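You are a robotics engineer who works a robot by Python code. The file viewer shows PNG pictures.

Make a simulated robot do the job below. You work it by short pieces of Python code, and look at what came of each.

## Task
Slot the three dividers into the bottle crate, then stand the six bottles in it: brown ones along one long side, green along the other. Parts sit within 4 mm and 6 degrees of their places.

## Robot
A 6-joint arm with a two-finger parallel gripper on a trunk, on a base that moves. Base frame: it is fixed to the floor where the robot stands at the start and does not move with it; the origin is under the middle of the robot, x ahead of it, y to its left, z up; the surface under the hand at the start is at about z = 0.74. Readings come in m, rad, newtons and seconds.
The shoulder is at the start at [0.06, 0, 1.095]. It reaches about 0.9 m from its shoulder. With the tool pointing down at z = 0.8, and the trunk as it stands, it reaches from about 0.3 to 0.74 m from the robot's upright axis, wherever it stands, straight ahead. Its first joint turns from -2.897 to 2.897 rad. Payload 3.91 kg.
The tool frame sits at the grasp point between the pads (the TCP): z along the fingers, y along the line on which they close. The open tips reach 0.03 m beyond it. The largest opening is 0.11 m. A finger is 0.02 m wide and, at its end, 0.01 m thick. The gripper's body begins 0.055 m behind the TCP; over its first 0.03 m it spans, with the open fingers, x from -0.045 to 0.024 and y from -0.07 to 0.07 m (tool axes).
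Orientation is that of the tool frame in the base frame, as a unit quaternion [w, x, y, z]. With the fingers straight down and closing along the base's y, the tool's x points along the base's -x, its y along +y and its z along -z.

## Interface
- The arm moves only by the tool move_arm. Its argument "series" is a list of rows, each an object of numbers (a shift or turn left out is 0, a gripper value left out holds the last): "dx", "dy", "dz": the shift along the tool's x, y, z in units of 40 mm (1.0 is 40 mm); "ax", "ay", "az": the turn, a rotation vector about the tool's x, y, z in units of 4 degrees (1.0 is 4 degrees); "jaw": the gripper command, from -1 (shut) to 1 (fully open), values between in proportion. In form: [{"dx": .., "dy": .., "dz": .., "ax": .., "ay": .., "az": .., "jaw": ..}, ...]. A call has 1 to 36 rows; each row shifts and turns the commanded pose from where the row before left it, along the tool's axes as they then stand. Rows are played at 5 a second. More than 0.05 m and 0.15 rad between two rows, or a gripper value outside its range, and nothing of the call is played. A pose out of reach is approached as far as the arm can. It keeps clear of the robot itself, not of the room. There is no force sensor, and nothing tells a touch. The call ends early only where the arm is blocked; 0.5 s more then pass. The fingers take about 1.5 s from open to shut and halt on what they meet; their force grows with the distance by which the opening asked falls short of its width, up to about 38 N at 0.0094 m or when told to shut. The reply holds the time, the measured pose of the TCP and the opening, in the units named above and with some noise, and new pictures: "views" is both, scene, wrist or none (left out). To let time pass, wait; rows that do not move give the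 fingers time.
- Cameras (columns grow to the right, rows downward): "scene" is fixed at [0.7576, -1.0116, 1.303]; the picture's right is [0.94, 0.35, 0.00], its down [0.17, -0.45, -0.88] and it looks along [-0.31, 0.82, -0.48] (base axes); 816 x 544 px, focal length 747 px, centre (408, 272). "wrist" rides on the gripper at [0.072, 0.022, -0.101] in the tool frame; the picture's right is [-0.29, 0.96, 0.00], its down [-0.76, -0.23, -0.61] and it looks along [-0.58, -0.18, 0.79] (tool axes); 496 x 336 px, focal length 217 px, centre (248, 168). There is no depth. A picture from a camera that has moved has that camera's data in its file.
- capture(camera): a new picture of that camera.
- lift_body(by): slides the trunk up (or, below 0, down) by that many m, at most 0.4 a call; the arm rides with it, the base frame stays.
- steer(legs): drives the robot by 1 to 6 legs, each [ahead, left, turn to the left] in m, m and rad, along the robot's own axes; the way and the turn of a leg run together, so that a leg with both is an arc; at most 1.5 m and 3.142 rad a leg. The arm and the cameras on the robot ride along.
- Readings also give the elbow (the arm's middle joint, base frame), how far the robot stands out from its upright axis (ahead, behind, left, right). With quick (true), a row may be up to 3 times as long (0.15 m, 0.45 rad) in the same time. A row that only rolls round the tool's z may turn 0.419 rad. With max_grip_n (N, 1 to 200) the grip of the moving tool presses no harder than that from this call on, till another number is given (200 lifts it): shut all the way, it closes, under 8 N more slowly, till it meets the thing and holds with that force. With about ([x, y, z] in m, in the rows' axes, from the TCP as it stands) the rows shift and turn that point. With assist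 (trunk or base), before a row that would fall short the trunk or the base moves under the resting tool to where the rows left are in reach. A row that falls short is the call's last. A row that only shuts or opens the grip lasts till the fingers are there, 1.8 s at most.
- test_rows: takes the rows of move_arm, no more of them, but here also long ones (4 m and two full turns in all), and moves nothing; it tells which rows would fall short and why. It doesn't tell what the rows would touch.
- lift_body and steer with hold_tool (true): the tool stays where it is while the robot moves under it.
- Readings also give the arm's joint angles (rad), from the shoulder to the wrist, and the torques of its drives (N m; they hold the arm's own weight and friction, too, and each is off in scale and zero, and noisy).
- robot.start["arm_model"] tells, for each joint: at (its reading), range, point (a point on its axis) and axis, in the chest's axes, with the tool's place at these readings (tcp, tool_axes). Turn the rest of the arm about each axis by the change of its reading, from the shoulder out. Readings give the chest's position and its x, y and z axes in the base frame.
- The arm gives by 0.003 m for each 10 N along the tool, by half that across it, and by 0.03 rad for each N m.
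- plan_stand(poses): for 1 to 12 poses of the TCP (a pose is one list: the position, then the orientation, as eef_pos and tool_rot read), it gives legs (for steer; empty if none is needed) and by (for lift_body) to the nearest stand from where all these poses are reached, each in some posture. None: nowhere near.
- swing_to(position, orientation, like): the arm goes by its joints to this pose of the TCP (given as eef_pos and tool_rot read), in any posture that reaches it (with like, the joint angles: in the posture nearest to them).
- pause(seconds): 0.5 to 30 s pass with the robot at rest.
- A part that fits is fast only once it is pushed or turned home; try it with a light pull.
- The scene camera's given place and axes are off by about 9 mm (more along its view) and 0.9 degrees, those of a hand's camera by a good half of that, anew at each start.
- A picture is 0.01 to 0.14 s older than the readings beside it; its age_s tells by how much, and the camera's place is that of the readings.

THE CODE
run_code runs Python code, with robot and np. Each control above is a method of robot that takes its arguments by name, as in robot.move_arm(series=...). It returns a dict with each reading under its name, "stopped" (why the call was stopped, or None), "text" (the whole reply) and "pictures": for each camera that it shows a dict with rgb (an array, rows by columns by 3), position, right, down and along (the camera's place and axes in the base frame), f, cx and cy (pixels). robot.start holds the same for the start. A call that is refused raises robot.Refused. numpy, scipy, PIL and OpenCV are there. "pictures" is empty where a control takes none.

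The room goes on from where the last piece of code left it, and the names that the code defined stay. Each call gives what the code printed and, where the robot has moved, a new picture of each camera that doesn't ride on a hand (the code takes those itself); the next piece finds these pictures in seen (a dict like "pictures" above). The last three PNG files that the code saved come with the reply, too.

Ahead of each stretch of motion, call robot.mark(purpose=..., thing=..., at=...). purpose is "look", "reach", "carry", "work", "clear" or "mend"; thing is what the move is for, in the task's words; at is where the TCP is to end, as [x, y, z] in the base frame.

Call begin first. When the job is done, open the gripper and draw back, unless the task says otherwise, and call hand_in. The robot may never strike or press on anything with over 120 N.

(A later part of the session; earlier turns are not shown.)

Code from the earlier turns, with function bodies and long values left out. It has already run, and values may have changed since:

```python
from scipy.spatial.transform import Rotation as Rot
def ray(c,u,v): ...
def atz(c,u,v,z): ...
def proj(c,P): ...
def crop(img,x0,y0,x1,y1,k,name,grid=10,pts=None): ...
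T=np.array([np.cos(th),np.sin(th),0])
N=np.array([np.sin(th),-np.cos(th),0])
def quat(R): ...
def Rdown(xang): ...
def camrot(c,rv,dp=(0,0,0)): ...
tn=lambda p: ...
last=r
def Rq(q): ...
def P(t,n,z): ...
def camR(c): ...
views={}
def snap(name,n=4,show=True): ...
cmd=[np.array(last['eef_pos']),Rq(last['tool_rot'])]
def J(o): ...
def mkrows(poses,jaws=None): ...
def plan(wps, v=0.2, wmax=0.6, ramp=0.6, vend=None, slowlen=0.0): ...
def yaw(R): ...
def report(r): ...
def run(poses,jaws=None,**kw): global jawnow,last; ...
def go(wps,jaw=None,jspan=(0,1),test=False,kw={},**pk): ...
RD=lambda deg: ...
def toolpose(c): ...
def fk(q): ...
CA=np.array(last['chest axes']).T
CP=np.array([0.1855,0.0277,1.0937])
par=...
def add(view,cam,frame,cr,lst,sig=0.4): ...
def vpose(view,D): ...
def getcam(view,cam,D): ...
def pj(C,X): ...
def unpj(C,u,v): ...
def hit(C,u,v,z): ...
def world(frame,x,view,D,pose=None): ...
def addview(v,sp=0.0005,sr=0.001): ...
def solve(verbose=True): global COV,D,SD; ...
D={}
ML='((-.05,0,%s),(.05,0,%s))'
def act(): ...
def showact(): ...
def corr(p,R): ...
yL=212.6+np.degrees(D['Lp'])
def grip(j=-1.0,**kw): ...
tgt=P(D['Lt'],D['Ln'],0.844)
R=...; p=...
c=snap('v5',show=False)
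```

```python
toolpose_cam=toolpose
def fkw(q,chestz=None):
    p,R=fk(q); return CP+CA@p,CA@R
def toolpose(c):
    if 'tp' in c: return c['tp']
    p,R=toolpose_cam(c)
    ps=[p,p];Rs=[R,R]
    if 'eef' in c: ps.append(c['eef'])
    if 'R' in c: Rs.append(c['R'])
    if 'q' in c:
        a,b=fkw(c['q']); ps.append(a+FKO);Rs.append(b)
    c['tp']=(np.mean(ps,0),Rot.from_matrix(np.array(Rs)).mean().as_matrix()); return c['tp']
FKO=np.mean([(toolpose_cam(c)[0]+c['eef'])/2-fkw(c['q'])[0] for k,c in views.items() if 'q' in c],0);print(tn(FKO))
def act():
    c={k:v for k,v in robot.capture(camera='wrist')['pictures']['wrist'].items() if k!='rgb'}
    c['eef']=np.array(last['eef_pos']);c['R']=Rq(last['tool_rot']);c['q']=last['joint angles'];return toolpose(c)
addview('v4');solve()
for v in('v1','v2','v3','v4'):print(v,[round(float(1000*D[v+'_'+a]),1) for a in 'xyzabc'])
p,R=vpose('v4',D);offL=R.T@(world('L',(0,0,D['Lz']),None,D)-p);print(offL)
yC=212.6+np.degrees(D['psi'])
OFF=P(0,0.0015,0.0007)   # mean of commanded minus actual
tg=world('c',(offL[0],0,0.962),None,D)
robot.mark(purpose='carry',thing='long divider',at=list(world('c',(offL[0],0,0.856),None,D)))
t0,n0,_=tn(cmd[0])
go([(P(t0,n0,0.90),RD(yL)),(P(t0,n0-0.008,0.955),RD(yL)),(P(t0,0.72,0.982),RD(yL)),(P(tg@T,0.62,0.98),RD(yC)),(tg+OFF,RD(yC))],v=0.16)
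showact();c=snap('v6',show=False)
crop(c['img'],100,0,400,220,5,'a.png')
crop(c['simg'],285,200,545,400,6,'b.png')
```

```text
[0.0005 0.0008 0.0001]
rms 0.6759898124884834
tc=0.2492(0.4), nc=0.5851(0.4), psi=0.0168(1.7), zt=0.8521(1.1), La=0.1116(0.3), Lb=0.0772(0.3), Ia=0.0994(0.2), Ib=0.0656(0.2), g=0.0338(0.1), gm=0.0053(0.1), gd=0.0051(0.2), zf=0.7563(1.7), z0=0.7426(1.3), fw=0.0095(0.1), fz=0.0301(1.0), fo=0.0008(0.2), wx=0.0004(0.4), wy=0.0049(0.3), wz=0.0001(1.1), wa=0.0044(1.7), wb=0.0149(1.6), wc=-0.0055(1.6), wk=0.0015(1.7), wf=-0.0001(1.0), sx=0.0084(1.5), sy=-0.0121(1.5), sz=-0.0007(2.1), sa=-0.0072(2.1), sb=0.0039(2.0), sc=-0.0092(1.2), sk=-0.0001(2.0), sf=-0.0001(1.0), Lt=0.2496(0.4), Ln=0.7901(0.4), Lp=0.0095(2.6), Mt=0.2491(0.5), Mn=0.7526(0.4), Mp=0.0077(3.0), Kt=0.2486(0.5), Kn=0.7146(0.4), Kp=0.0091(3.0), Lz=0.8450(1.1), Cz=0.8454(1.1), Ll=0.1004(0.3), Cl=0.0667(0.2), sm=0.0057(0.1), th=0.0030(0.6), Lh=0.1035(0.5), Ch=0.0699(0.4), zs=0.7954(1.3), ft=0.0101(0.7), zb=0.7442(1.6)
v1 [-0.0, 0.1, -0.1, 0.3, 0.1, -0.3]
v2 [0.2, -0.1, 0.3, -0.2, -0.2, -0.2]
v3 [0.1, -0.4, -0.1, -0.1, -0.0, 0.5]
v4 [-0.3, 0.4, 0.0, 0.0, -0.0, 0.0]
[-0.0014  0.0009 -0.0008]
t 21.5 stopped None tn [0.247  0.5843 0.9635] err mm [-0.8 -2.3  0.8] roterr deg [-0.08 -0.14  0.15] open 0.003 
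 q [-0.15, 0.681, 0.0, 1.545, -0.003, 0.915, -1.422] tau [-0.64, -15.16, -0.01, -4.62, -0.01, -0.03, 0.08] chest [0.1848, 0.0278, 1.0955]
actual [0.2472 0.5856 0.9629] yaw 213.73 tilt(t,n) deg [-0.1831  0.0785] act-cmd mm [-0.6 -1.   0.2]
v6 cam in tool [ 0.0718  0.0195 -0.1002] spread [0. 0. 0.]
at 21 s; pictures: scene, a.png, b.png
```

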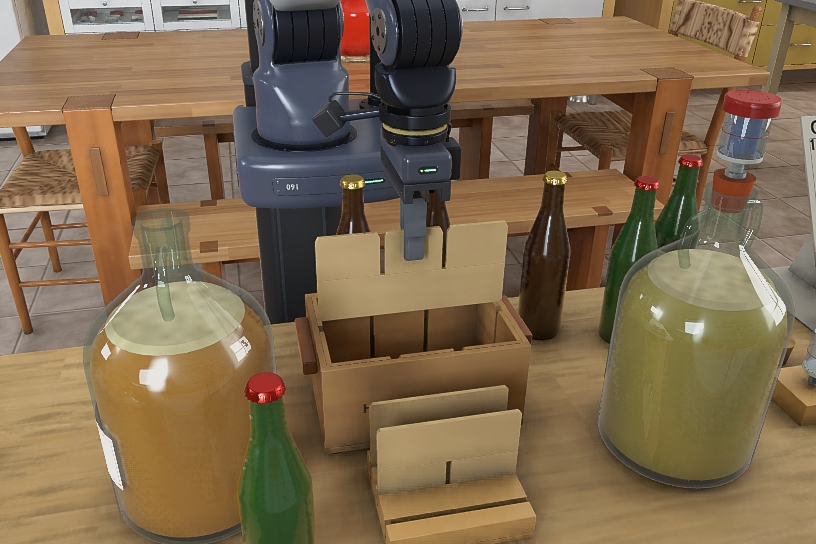

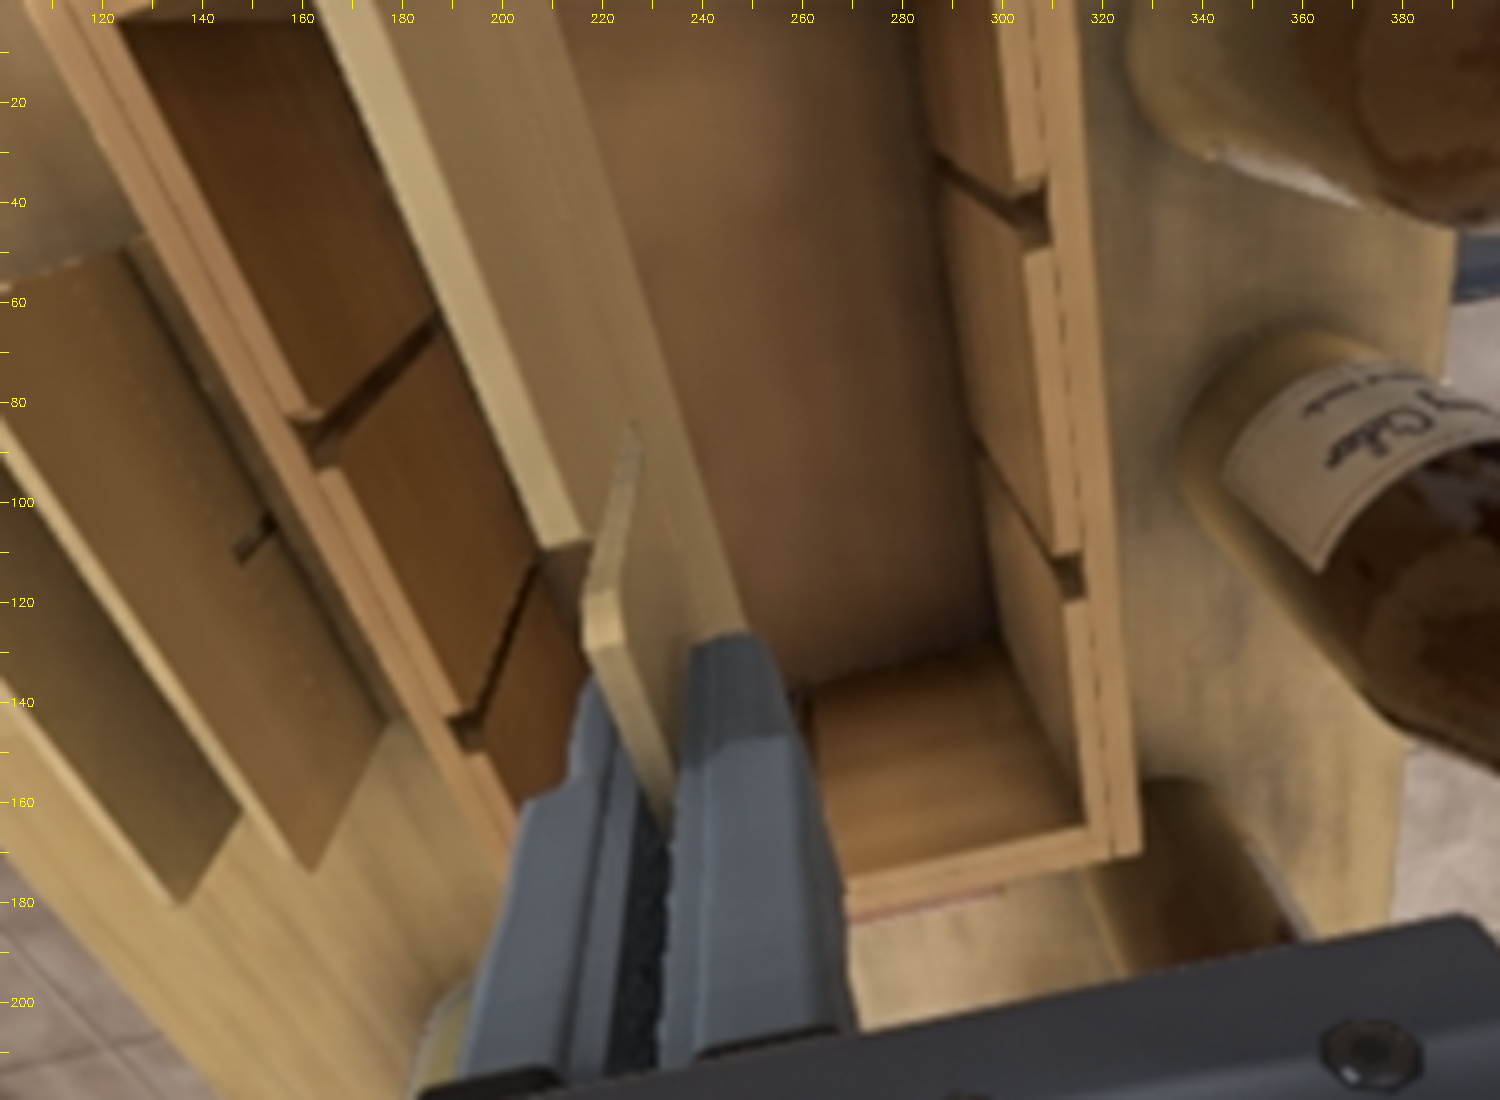

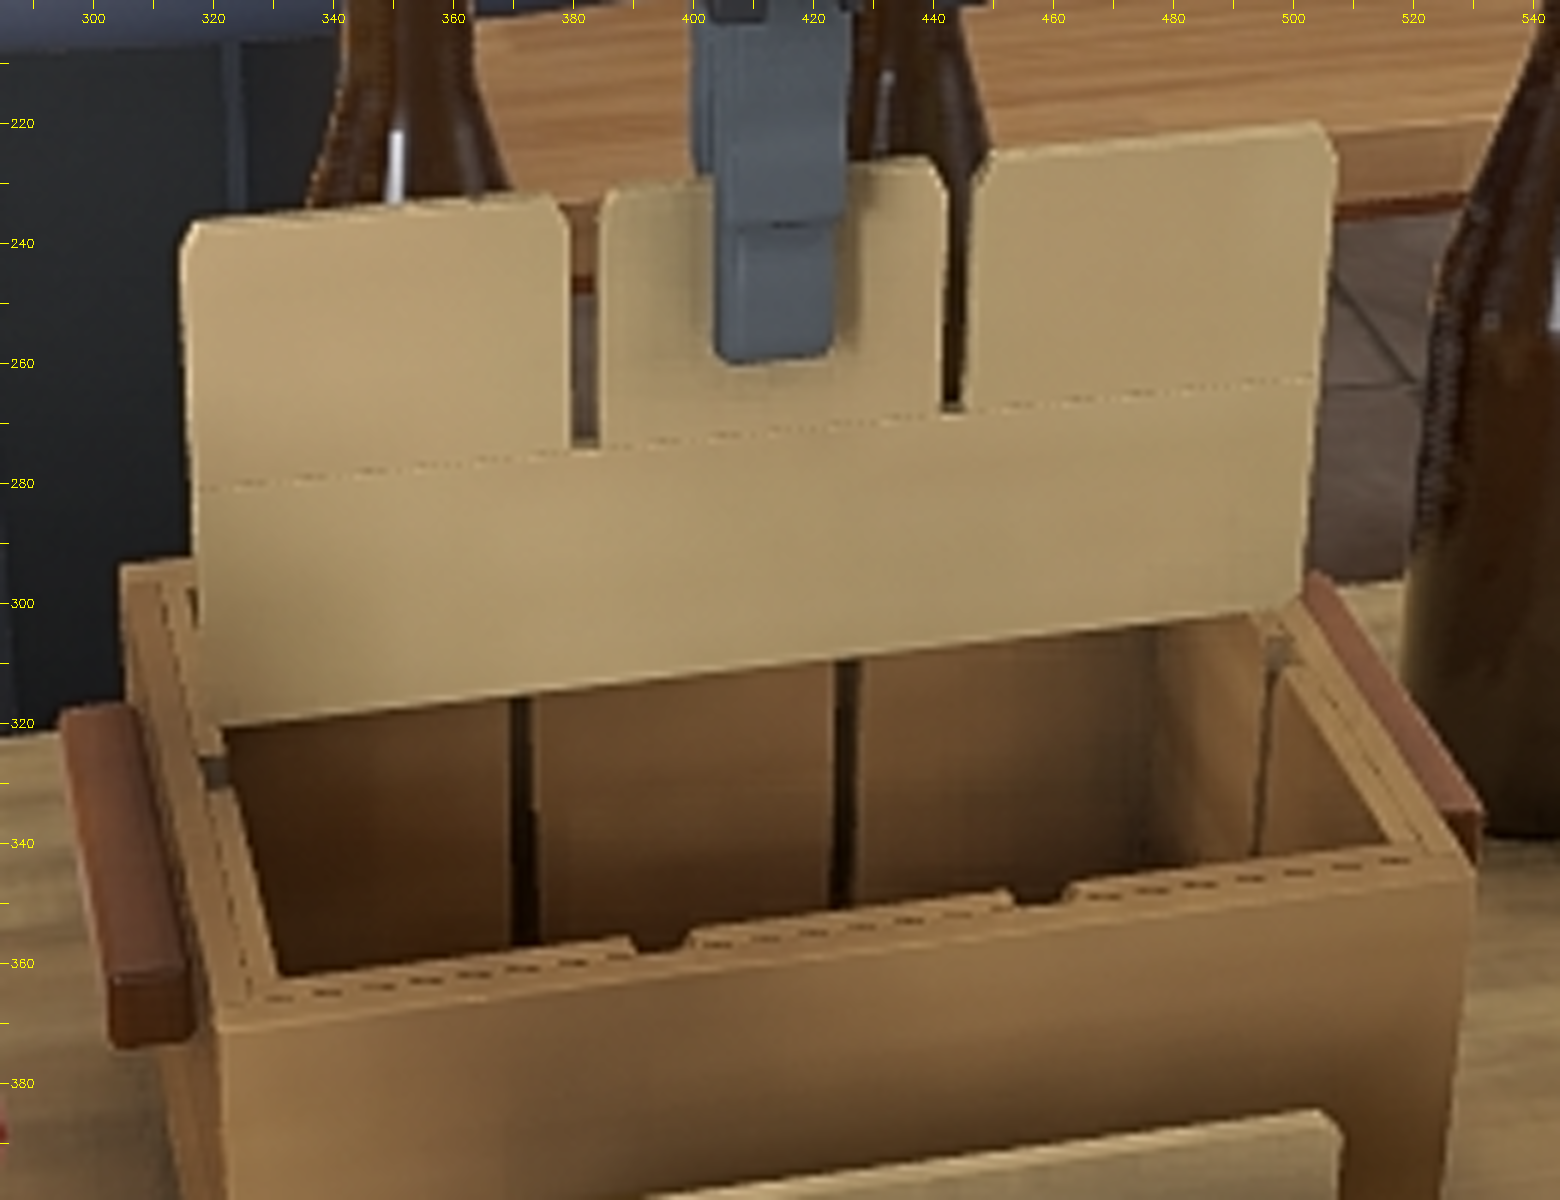

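```python
par['th']=(.002,.0002)
world0=world
def world(frame,x,view,D,pose=None):
    if frame[0]=='H':
        top=D['Lz'] if frame[1]=='L' else D['Cz']
        x=np.array(x,float)-[0,0,top]
        B=np.stack([T,N,[0,0,1]],1)
        y=B@x
        y=Rot.from_rotvec([0,0,D[frame+'p']+HB.get(frame,0)]).as_matrix()@Rot.from_rotvec(T*D[frame+'r']+N*D[frame+'q']).as_matrix()@y
        return P(D[frame+'t'],D[frame+'n'],D[frame+'z'])+y
    return world0(frame,x,view,D,pose)
HB={}
def addH(f,t,n,z,base=0,sr=0.01):
    HB[f]=base
    par.update({f+'t':(t,.01),f+'n':(n,.01),f+'z':(z,.01),f+'p':(.017,.02),f+'r':(0,sr),f+'q':(0,.02)})
addview('v6');addH('HL',.249,.585,.963)
add('v6','w','c',(100,0,5),[('-Ia,Ib,zt',118,21),('Ia,-Ib,zt',1087,826),('La,-Lb,zt',1143,852),('-g-gm,-Ib-gd,zt',1046,185),('-g+gm,-Ib-gd,zt',1050,245),('-g+gm,-Ib,zt',1024,253),('g-gm,-Ib-gd,zt',1082,550),('g+gm,-Ib-gd,zt',1086,597),('g+gm,-Ib,zt',1063,603),('g-gm,-Ib,zt',1055,558),('-g-gm,Ib+gd,zt',284,424),('-g+gm,Ib+gd,zt',315,473),('-g+gm,Ib,zt',338,466),('g-gm,Ib+gd,zt',442,719),('g+gm,Ib+gd,zt',465,757)])
BL='(-.1,%s,zb),(.1,%s,zb)'
add('v6','w','HL',(100,0,5),[('-g-sm,0,Lz',565,542),('-g+sm,0,Lz',603,647),(ML%('Lz','Lz'),345,10),(BL%('-th','-th'),553,10),(BL%('-th','-th'),742,620)],.5)
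add('v6','s','HL',(285,200,6),[('-Ll,0,Lz',199,220),('-g-sm,0,Lz',553,195),('-g+sm,0,Lz',615,190),('g-sm,0,Lz',930,159),('g+sm,0,Lz',993,153),('Ll,0,Lz',1318,124),('-g,th,zs',585,451),('g,th,zs',952,414),('-Lh,th,zs',190,491),('Lh,th,zs',1318,378),(BL%('th','th'),260,724),(BL%('th','th'),1200,617)],.5)
add('v6','s','t',(285,200,6),[('0,-h-ft,fz',777,362)],.7)
solve()
def incrate(X):
    d=tn(X)-[D['tc'],D['nc'],0];c_,s_=np.cos(D['psi']),np.sin(D['psi']);return np.array([c_*d[0]-s_*d[1],s_*d[0]+c_*d[1],d[2]])
for x in [(-D['Lh'],0,D['zb']),(D['Lh'],0,D['zb']),(-D['Lh'],0,D['Lz']),(D['Lh'],0,D['Lz'])]: print(incrate(world('HL',x,None,D)))
print(incrate(vpose('v6',D)[0]))
```

```text
rms 0.7275753438841147
  big v6 w -g-gm,-Ib-gd,zt [-0.1627 -1.3911]
tc=0.2491(0.4), nc=0.5851(0.3), psi=0.0168(1.6), zt=0.8523(1.1), La=0.1115(0.3), Lb=0.0774(0.3), Ia=0.0994(0.2), Ib=0.0657(0.2), g=0.0338(0.1), gm=0.0052(0.1), gd=0.0051(0.1), zf=0.7564(1.6), z0=0.7430(1.3), fw=0.0095(0.1), fz=0.0301(0.9), fo=0.0008(0.2), wx=0.0003(0.3), wy=0.0047(0.3), wz=0.0001(1.0), wa=0.0053(1.5), wb=0.0160(1.5), wc=-0.0051(1.5), wk=0.0012(1.6), wf=-0.0002(1.0), sx=0.0082(1.5), sy=-0.0125(1.5), sz=-0.0020(2.0), sa=-0.0055(1.9), sb=0.0042(1.9), sc=-0.0096(1.1), sk=0.0000(2.0), sf=0.0000(1.0), Lt=0.2496(0.4), Ln=0.7901(0.4), Lp=0.0095(2.5), Mt=0.2491(0.4), Mn=0.7525(0.4), Mp=0.0080(3.0), Kt=0.2486(0.4), Kn=0.7146(0.4), Kp=0.0093(3.0), Lz=0.8449(1.1), Cz=0.8454(1.1), Ll=0.1004(0.3), Cl=0.0667(0.2), sm=0.0057(0.1), th=0.0021(0.2), Lh=0.1038(0.4), Ch=0.0700(0.4), zs=0.7944(1.2), ft=0.0102(0.7), zb=0.7446(1.3), HLt=0.2490(0.4), HLn=0.5856(0.4), HLz=0.9634(1.0), HLp=0.0202(3.8), HLr=0.0010(3.7), HLq=-0.0031(2.8)
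[-0.1042  0.0008  0.8634]
[0.1033 0.0001 0.8628]
[-0.1039  0.0009  0.9637]
[0.1037 0.0002 0.9631]
[-0.0016  0.0004  0.9625]
at 21 s; pictures: none, as the robot has not moved
```

```python
def line(dz_list,dxy=np.zeros(3),R=None,k=2):
    p0,R0=cmd[0].copy(),cmd[1].copy(); R=R0 if R is None else R; rv=Rot.from_matrix(R@R0.T).as_rotvec()
    return [(p0+dxy*min(1,(i+1)/k)+[0,0,dz],Rot.from_rotvec(rv*min(1,(i+1)/k)).as_matrix()@R0) for i,dz in enumerate(dz_list)]
def prof(total,steps):
    s_=np.cumsum(steps);return list(s_/s_[-1]*total)
poses=line(prof(-0.104,[2,4,5,5,6,8,11,13,13,13,11,8,4,2]),P(0.0003,-0.0005,0),RD(yaw(cmd[1])-0.15))
run(poses);p,R=showact();print(incrate(p))
c=snap('v7',show=False)
crop(c['img'],60,0,460,220,3,'a.png')
crop(c['simg'],285,240,545,400,6,'b.png')
```

```text
t 24.5 stopped None tn [0.247  0.5842 0.8582] err mm [-1.1 -2.  -0.5] roterr deg [-0.08 -0.14  0.3 ] open 0.003 
 q [-0.15, 0.901, 0.0, 1.564, -0.003, 0.677, -1.419] tau [-0.85, -17.42, 0.16, -3.2, -0.11, -0.06, 0.05] chest [0.1849, 0.0277, 1.0955]
actual [0.2477 0.5846 0.8577] yaw 213.67 tilt(t,n) deg [-0.2391 -0.0422] act-cmd mm [-0.4 -1.6 -1. ]
[-0.0014 -0.0005  0.8577]
v7 cam in tool [ 0.0706  0.0207 -0.1003] spread [0. 0. 0.]
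at 25 s; pictures: scene, a.png, b.png
```

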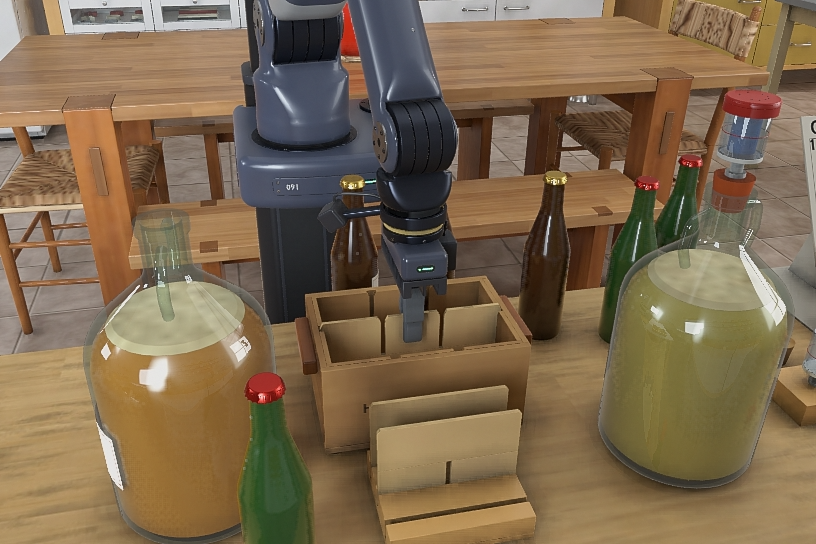

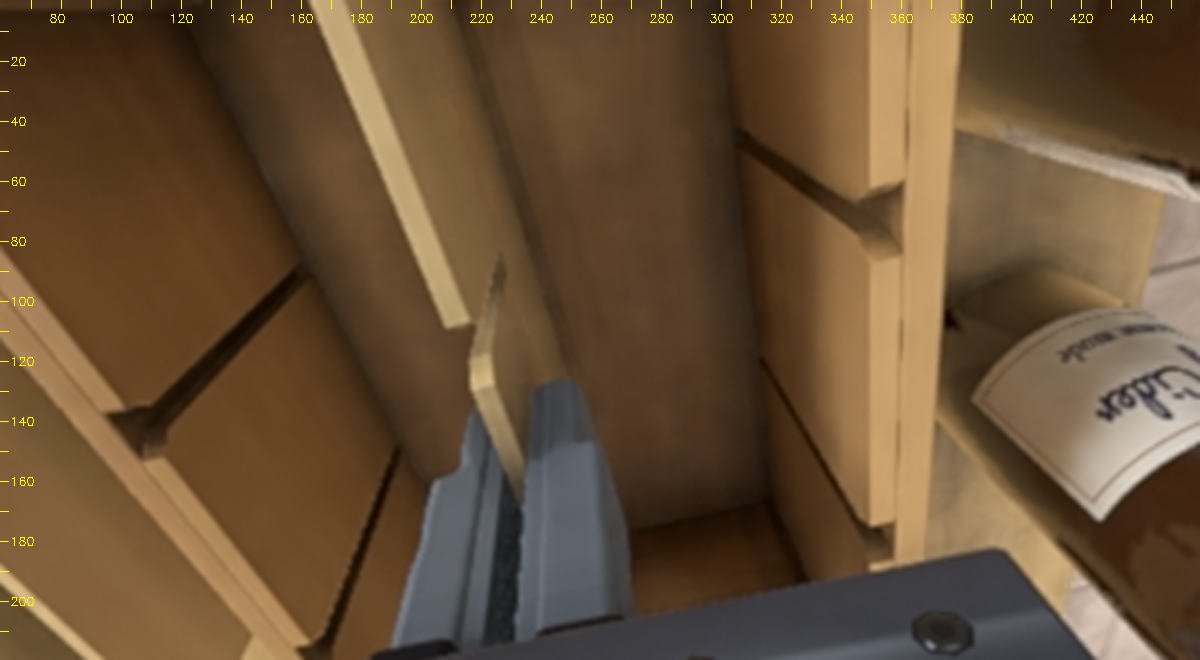

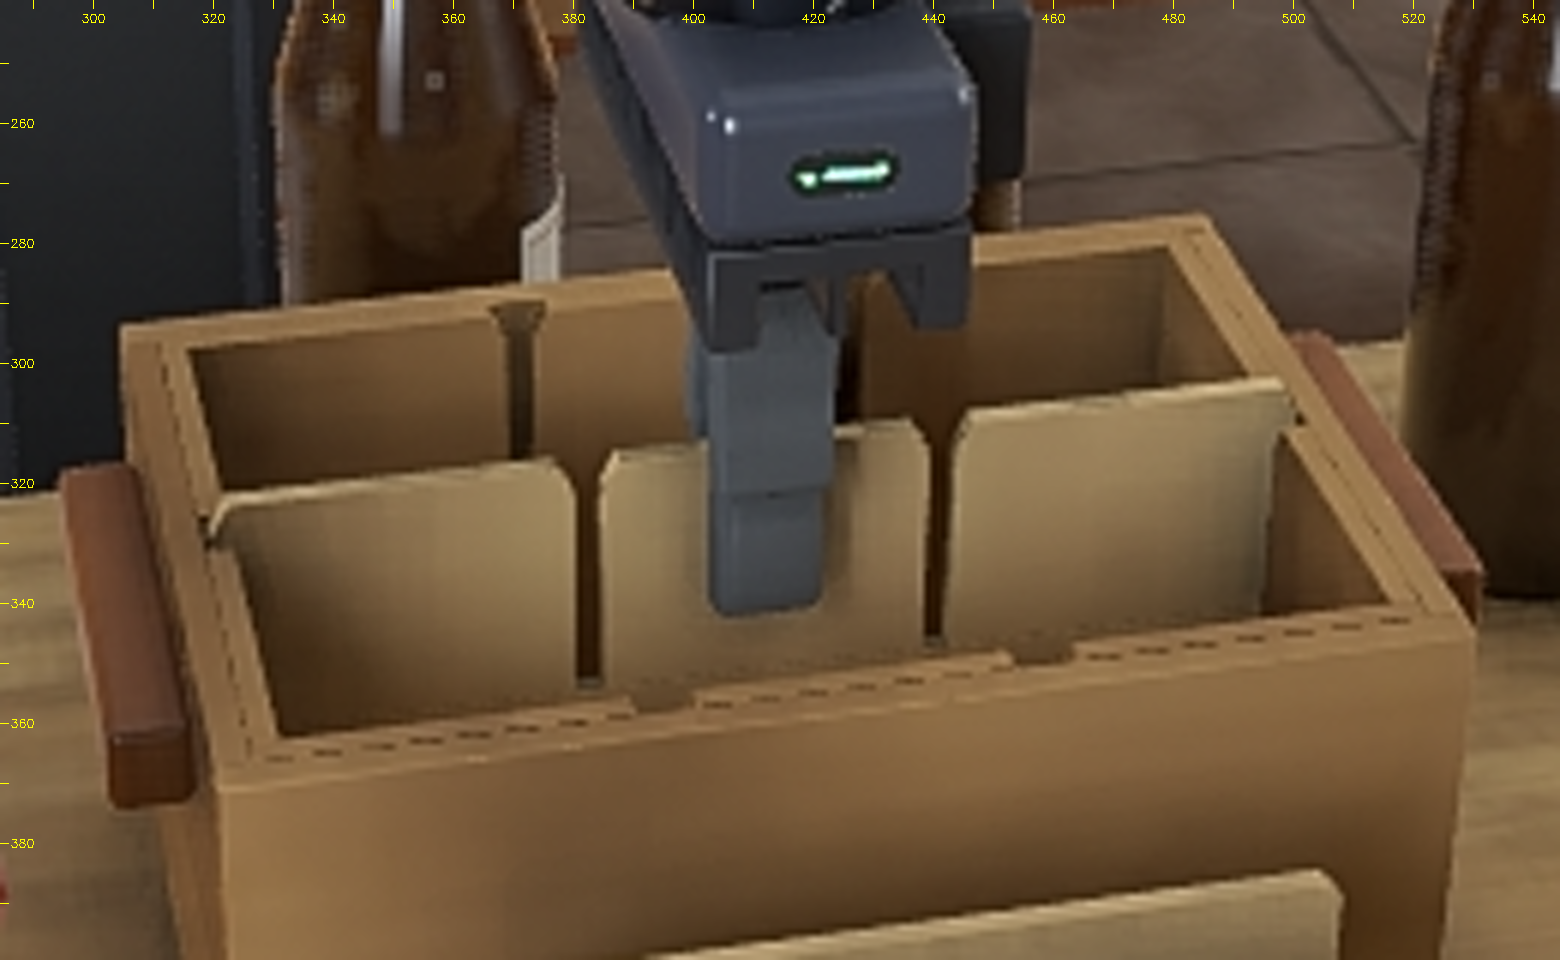

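```python
robot.mark(purpose='work',thing='long divider',at=list(cmd[0]-[0,0,0.008]))
run(line([-0.003,-0.007,-0.0095]));p,R=showact();print(incrate(p))
c=snap('v8',show=False)
crop(c['img'],60,0,460,220,3,'a.png')
crop(c['simg'],285,240,545,400,6,'b.png')
```

```text
t 25.7 stopped None tn [0.2467 0.5848 0.8491] err mm [-1.4 -1.3 -0.1] roterr deg [-0.   0.   0.3] open 0.003 
 q [-0.15, 0.922, 0.0, 1.557, -0.002, 0.661, -1.422] tau [-0.32, -16.56, 0.01, -2.42, -0.2, -0.18, 0.11] chest [0.1848, 0.0278, 1.0956]
actual [0.248  0.5855 0.8495] yaw 213.68 tilt(t,n) deg [-0.1245 -0.0112] act-cmd mm [-0.1 -0.7  0.3]
[-0.0012  0.0004  0.8495]
v8 cam in tool [ 0.0697  0.0209 -0.1016] spread [0. 0. 0.]
at 26 s; pictures: scene, a.png, b.png
```

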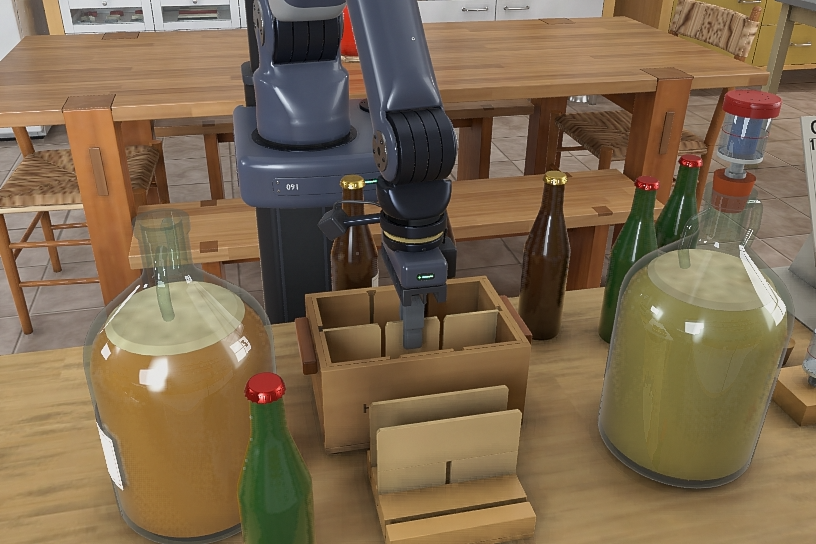

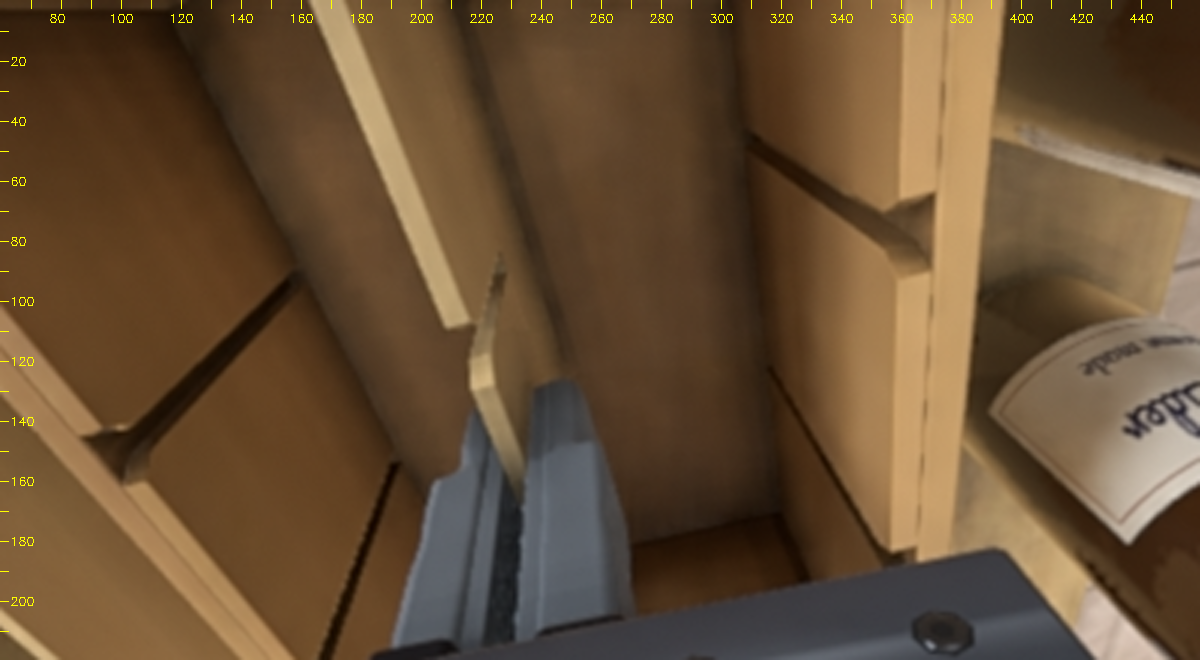

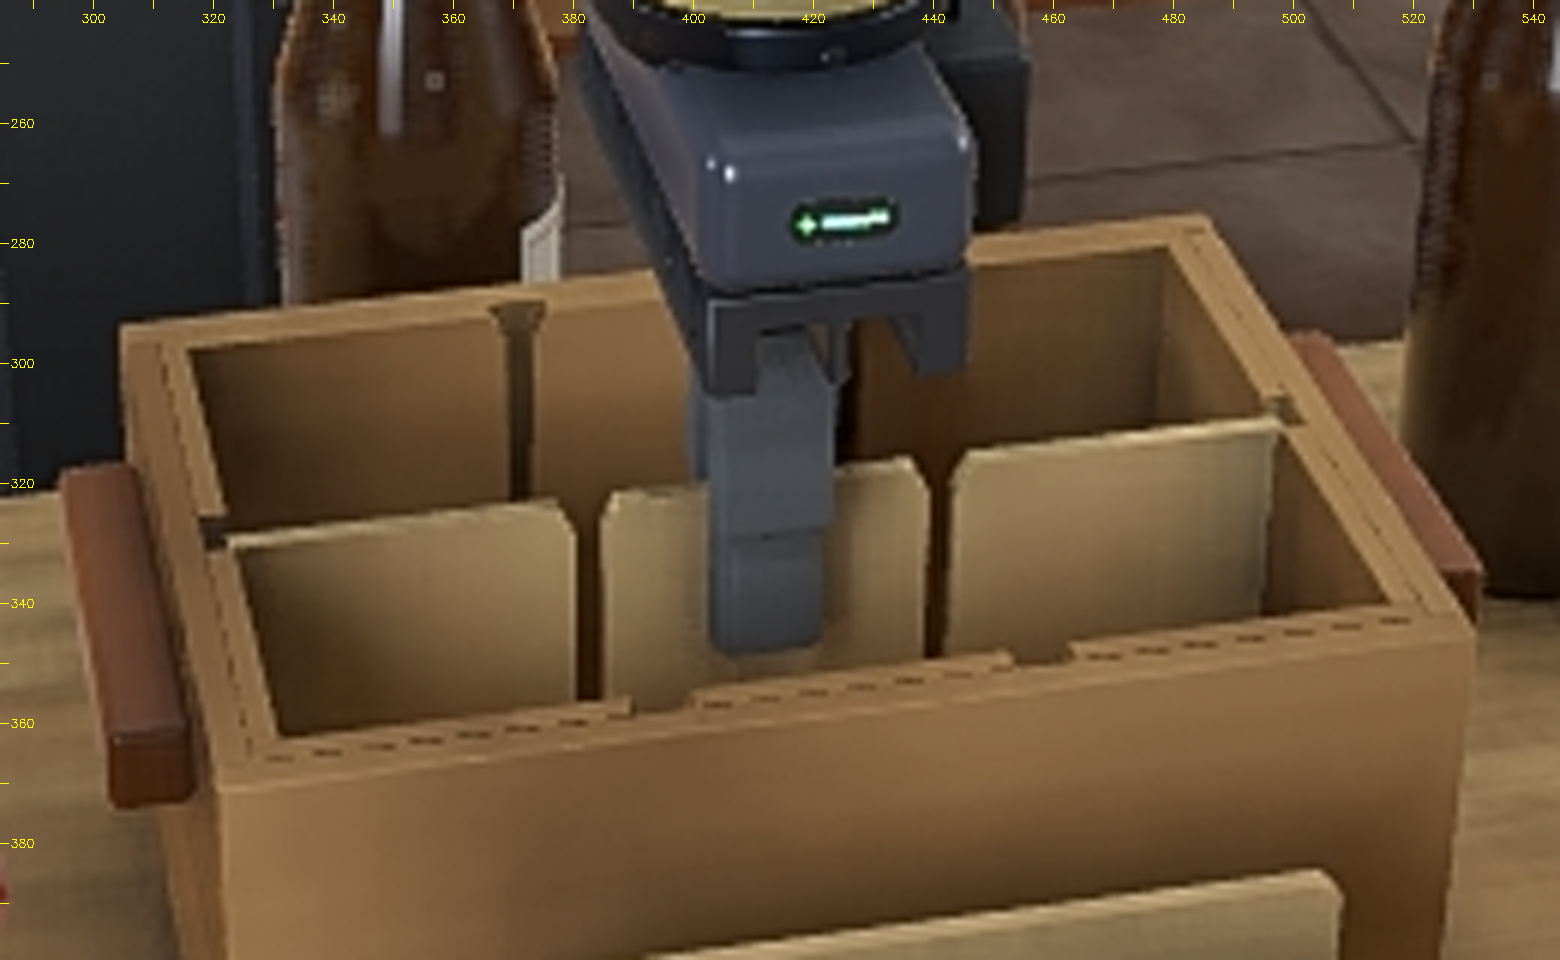

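```python
run(line([-0.003]));p,R=showact();print(incrate(p))
c=snap('v9',show=False)
crop(c['simg'],285,240,545,400,6,'b.png')
```

```text
t 26.1 stopped None tn [0.2467 0.5846 0.8491] err mm [-1.4 -1.5  2.9] roterr deg [-0.11 -0.03  0.3 ] open 0.003 
 q [-0.15, 0.922, 0.0, 1.559, -0.002, 0.66, -1.421] tau [-0.27, -11.76, 0.14, -1.32, -0.14, -0.37, 0.09] chest [0.1853, 0.0273, 1.0944]
actual [0.248  0.5852 0.8493] yaw 213.67 tilt(t,n) deg [-0.132  0.057] act-cmd mm [-0.2 -1.   3.1]
[-0.0012  0.0001  0.8493]
v9 cam in tool [ 0.0698  0.0209 -0.1015] spread [0. 0. 0.]
at 26 s; pictures: scene, b.png
```

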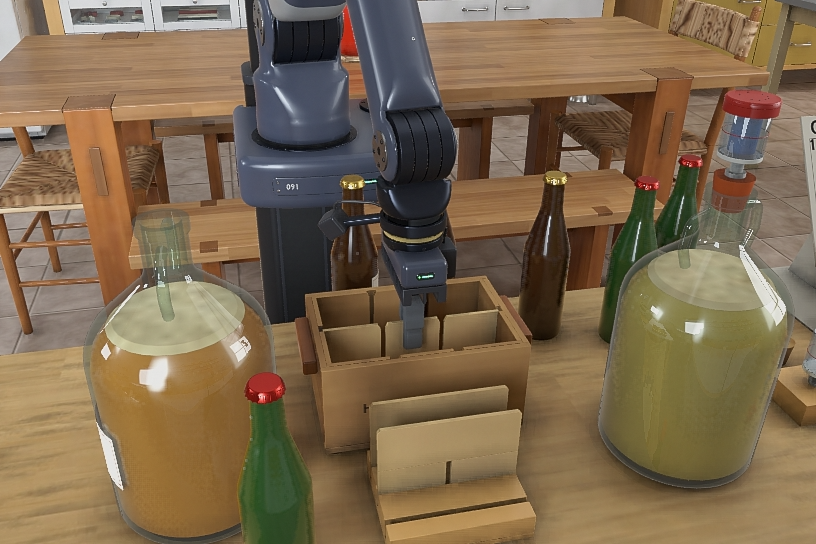

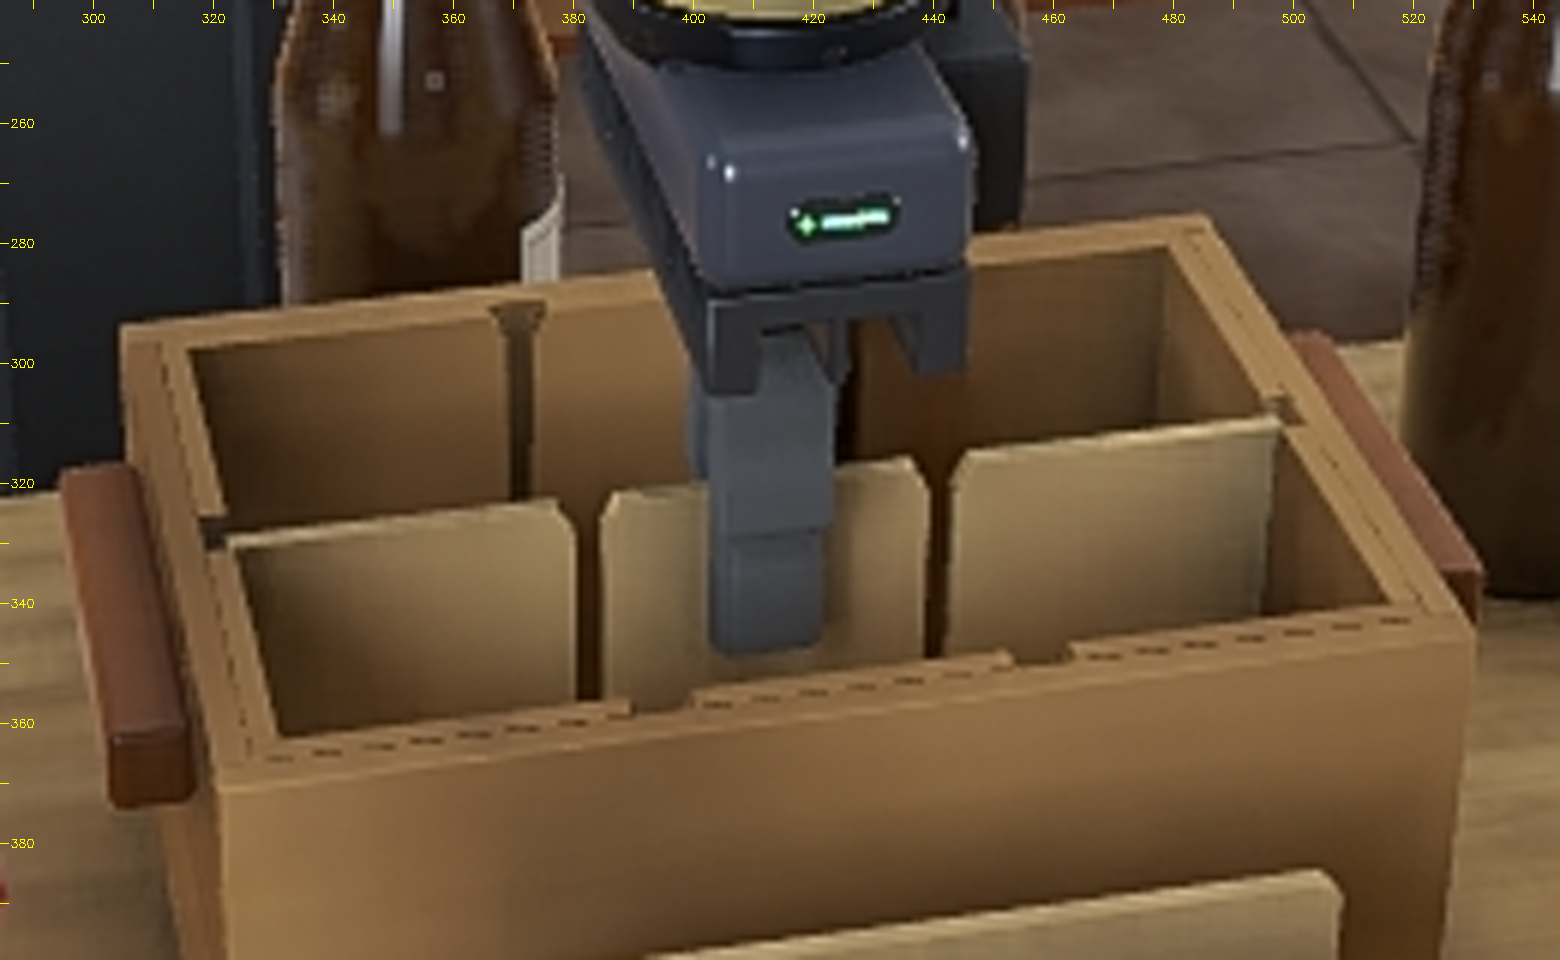

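```python
robot.mark(purpose='clear',thing='long divider',at=list(P(0.248,0.585,0.9)))
grip(J(0.026))
OFF=P(0.0004,0.0014,0.0007)
yK=212.6+np.degrees(D['Kp'])-0.1
gk=world('K',(0.022,0,0.844),None,D)
robot.mark(purpose='reach',thing='first cross divider',at=list(gk))
t0,n0,_=tn(cmd[0]);t1,n1,_=tn(gk+OFF)
go([(P(t0,n0,0.885),cmd[1]),(P(t0+0.003,n0+0.02,0.908),cmd[1]),(P(t1-0.003,n1-0.02,0.908),RD(yK)),(P(t1,n1,0.885),RD(yK)),(gk+OFF,RD(yK))],v=0.14,vend=0.06,slowlen=0.03)
p,R=showact();print(R.T@(world('K',(0,0,D['Cz']),None,D)-p))
c=snap('v10',show=False)
crop(c['img'],130,0,400,220,5,'a.png')
```

```text
t 26.9 stopped None tn [0.247  0.5847 0.8465] err mm [-1.1 -1.5  0.3] roterr deg [-0.   0.   0.3] open 0.0258 
 q [-0.15, 0.929, 0.0, 1.56, -0.003, 0.651, -1.421] tau [-0.62, -17.55, 0.2, -2.64, -0.03, -0.14, 0.07] chest [0.1856, 0.0269, 1.0942]
t 29.8 stopped None tn [0.2702 0.7155 0.8448] err mm [-0.8 -0.3  0.1] roterr deg [ 0.06 -0.22  0.07] open 0.0258 
 q [-0.152, 1.175, 0.0, 0.988, -0.003, 0.979, -1.41] tau [-0.08, -21.65, 0.06, -4.54, 0.03, -0.2, -0.02] chest [0.1857, 0.026, 1.0952]
actual [0.2706 0.7154 0.8443] yaw 213.19 tilt(t,n) deg [-0.1533 -0.0609] act-cmd mm [-0.4 -0.4 -0.4]
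[ 0.022  0.001 -0.001]
v10 cam in tool [ 0.0718  0.0215 -0.0999] spread [0. 0. 0.]
at 30 s; pictures: scene, a.png
```

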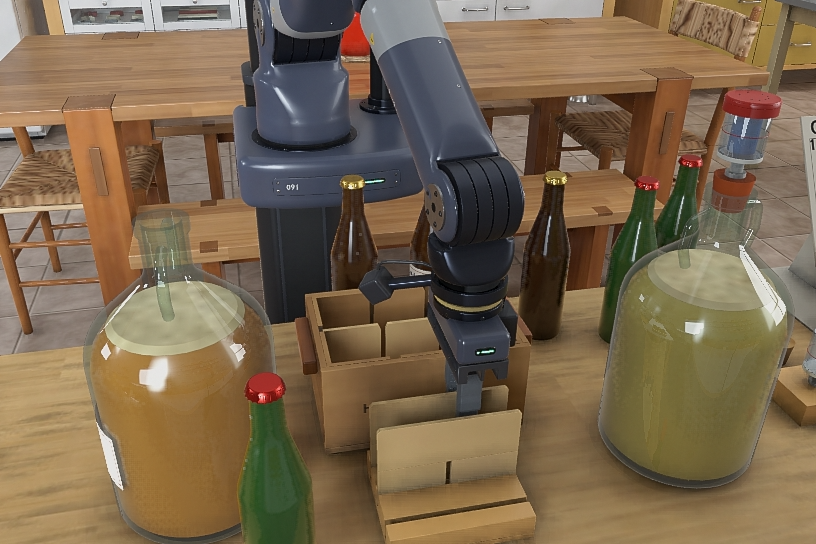

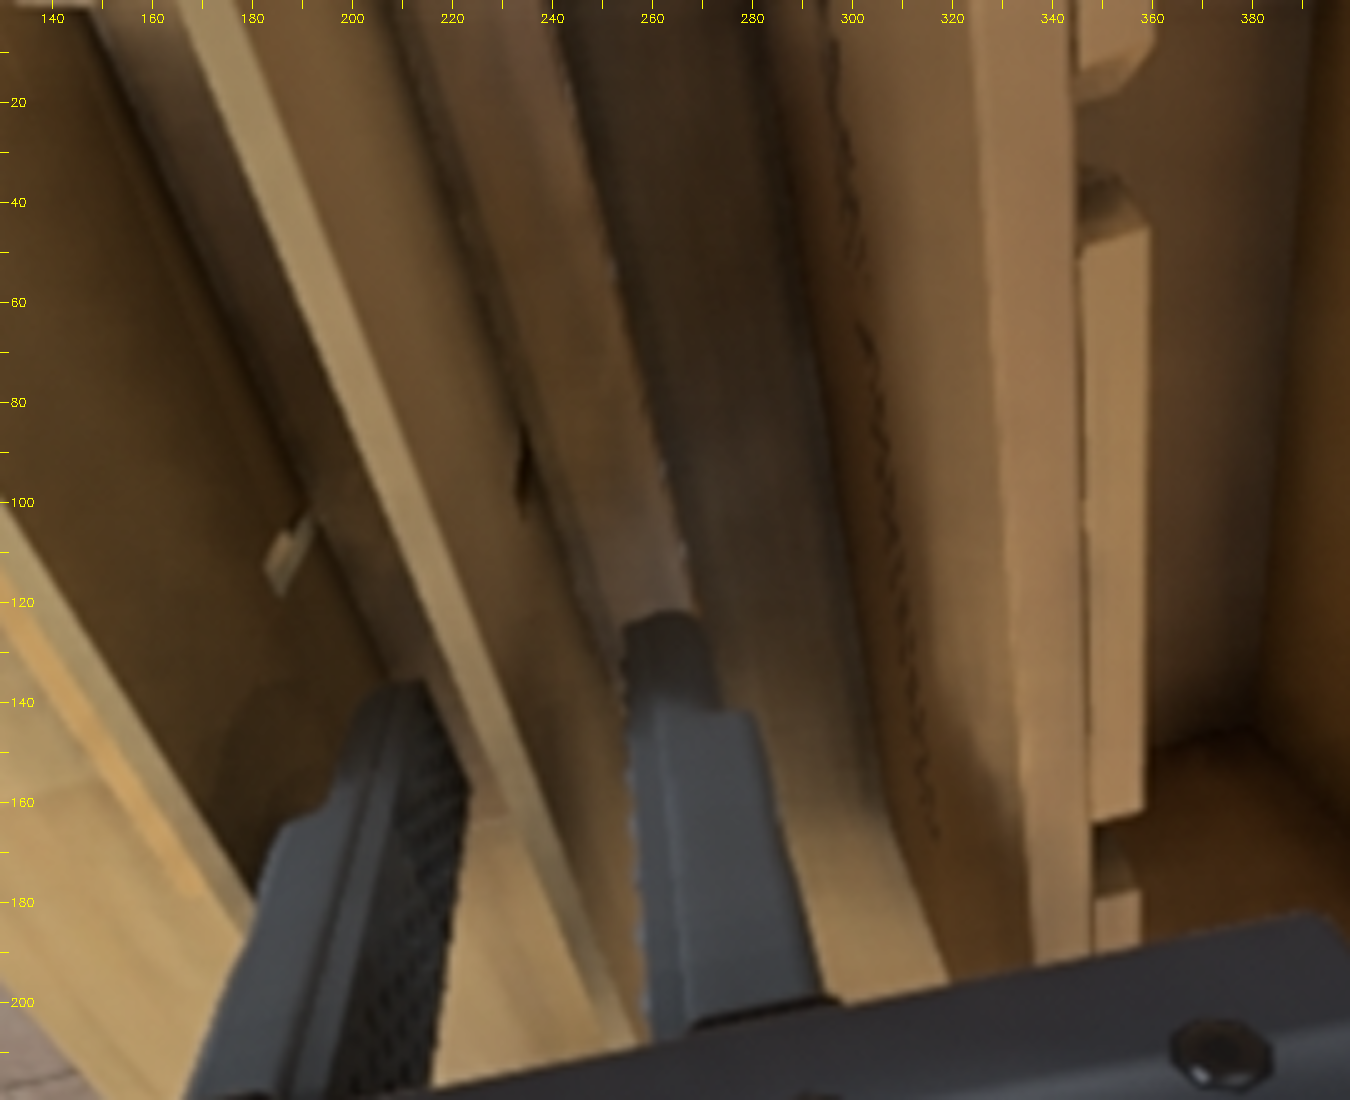

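```python
grip()
def carry_cross(a,bo,name):
    tg=world('c',(a,bo,0.962),None,D)+OFF
    robot.mark(purpose='carry',thing=name,at=list(world('c',(a,bo,0.85),None,D)))
    t0,n0,_=tn(cmd[0]);t1,n1,_=tn(tg);y0=yaw(cmd[1]);y1=yC-90-0.1
    go([(P(t0,n0,0.90),RD(y0)),(P(t0,n0-0.004,0.962),RD(y0-2)),(P((t0+t1)/2,(n0+n1)/2,0.985),RD((y0+y1)/2)),(P(t1,n1+0.006,0.978),RD(y1+5)),(tg,RD(y1))],v=0.16,wmax=0.65)
carry_cross(D['g'],0.022,'first cross divider')
p,R=showact();print(incrate(p))
c=snap('v11',show=False)
crop(c['img'],100,0,400,220,5,'a.png')
crop(c['simg'],340,210,545,380,7,'b.png')
```

```text
t 30.6 stopped None tn [0.2693 0.7149 0.8439] err mm [-1.7 -0.8 -0.8] roterr deg [ 0.06 -0.22  0.07] open 0.0031 
 q [-0.152, 1.176, 0.0, 0.988, -0.003, 0.979, -1.41] tau [-0.43, -21.45, -0.08, -4.74, 0.04, -0.06, 0.07] chest [0.1856, 0.0261, 1.0952]
t 34.8 stopped None tn [0.283  0.6058 0.9623] err mm [-0.7 -2.1 -0.4] roterr deg [ 0.3  -0.17  0.23] open 0.0025 
 q [-0.215, 0.738, 0.0, 1.436, -0.002, 0.969, 0.215] tau [0.04, -16.33, 0.21, -4.17, 0.03, -0.14, 0.04] chest [0.1855, 0.0264, 1.0952]
actual [0.2837 0.6062 0.9622] yaw 123.70 tilt(t,n) deg [-0.1481 -0.2041] act-cmd mm [ 0.  -1.7 -0.5]
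[0.0342 0.0217 0.9622]
v11 cam in tool [ 0.0715  0.0227 -0.1001] spread [0. 0. 0.]
at 35 s; pictures: scene, a.png, b.png
```

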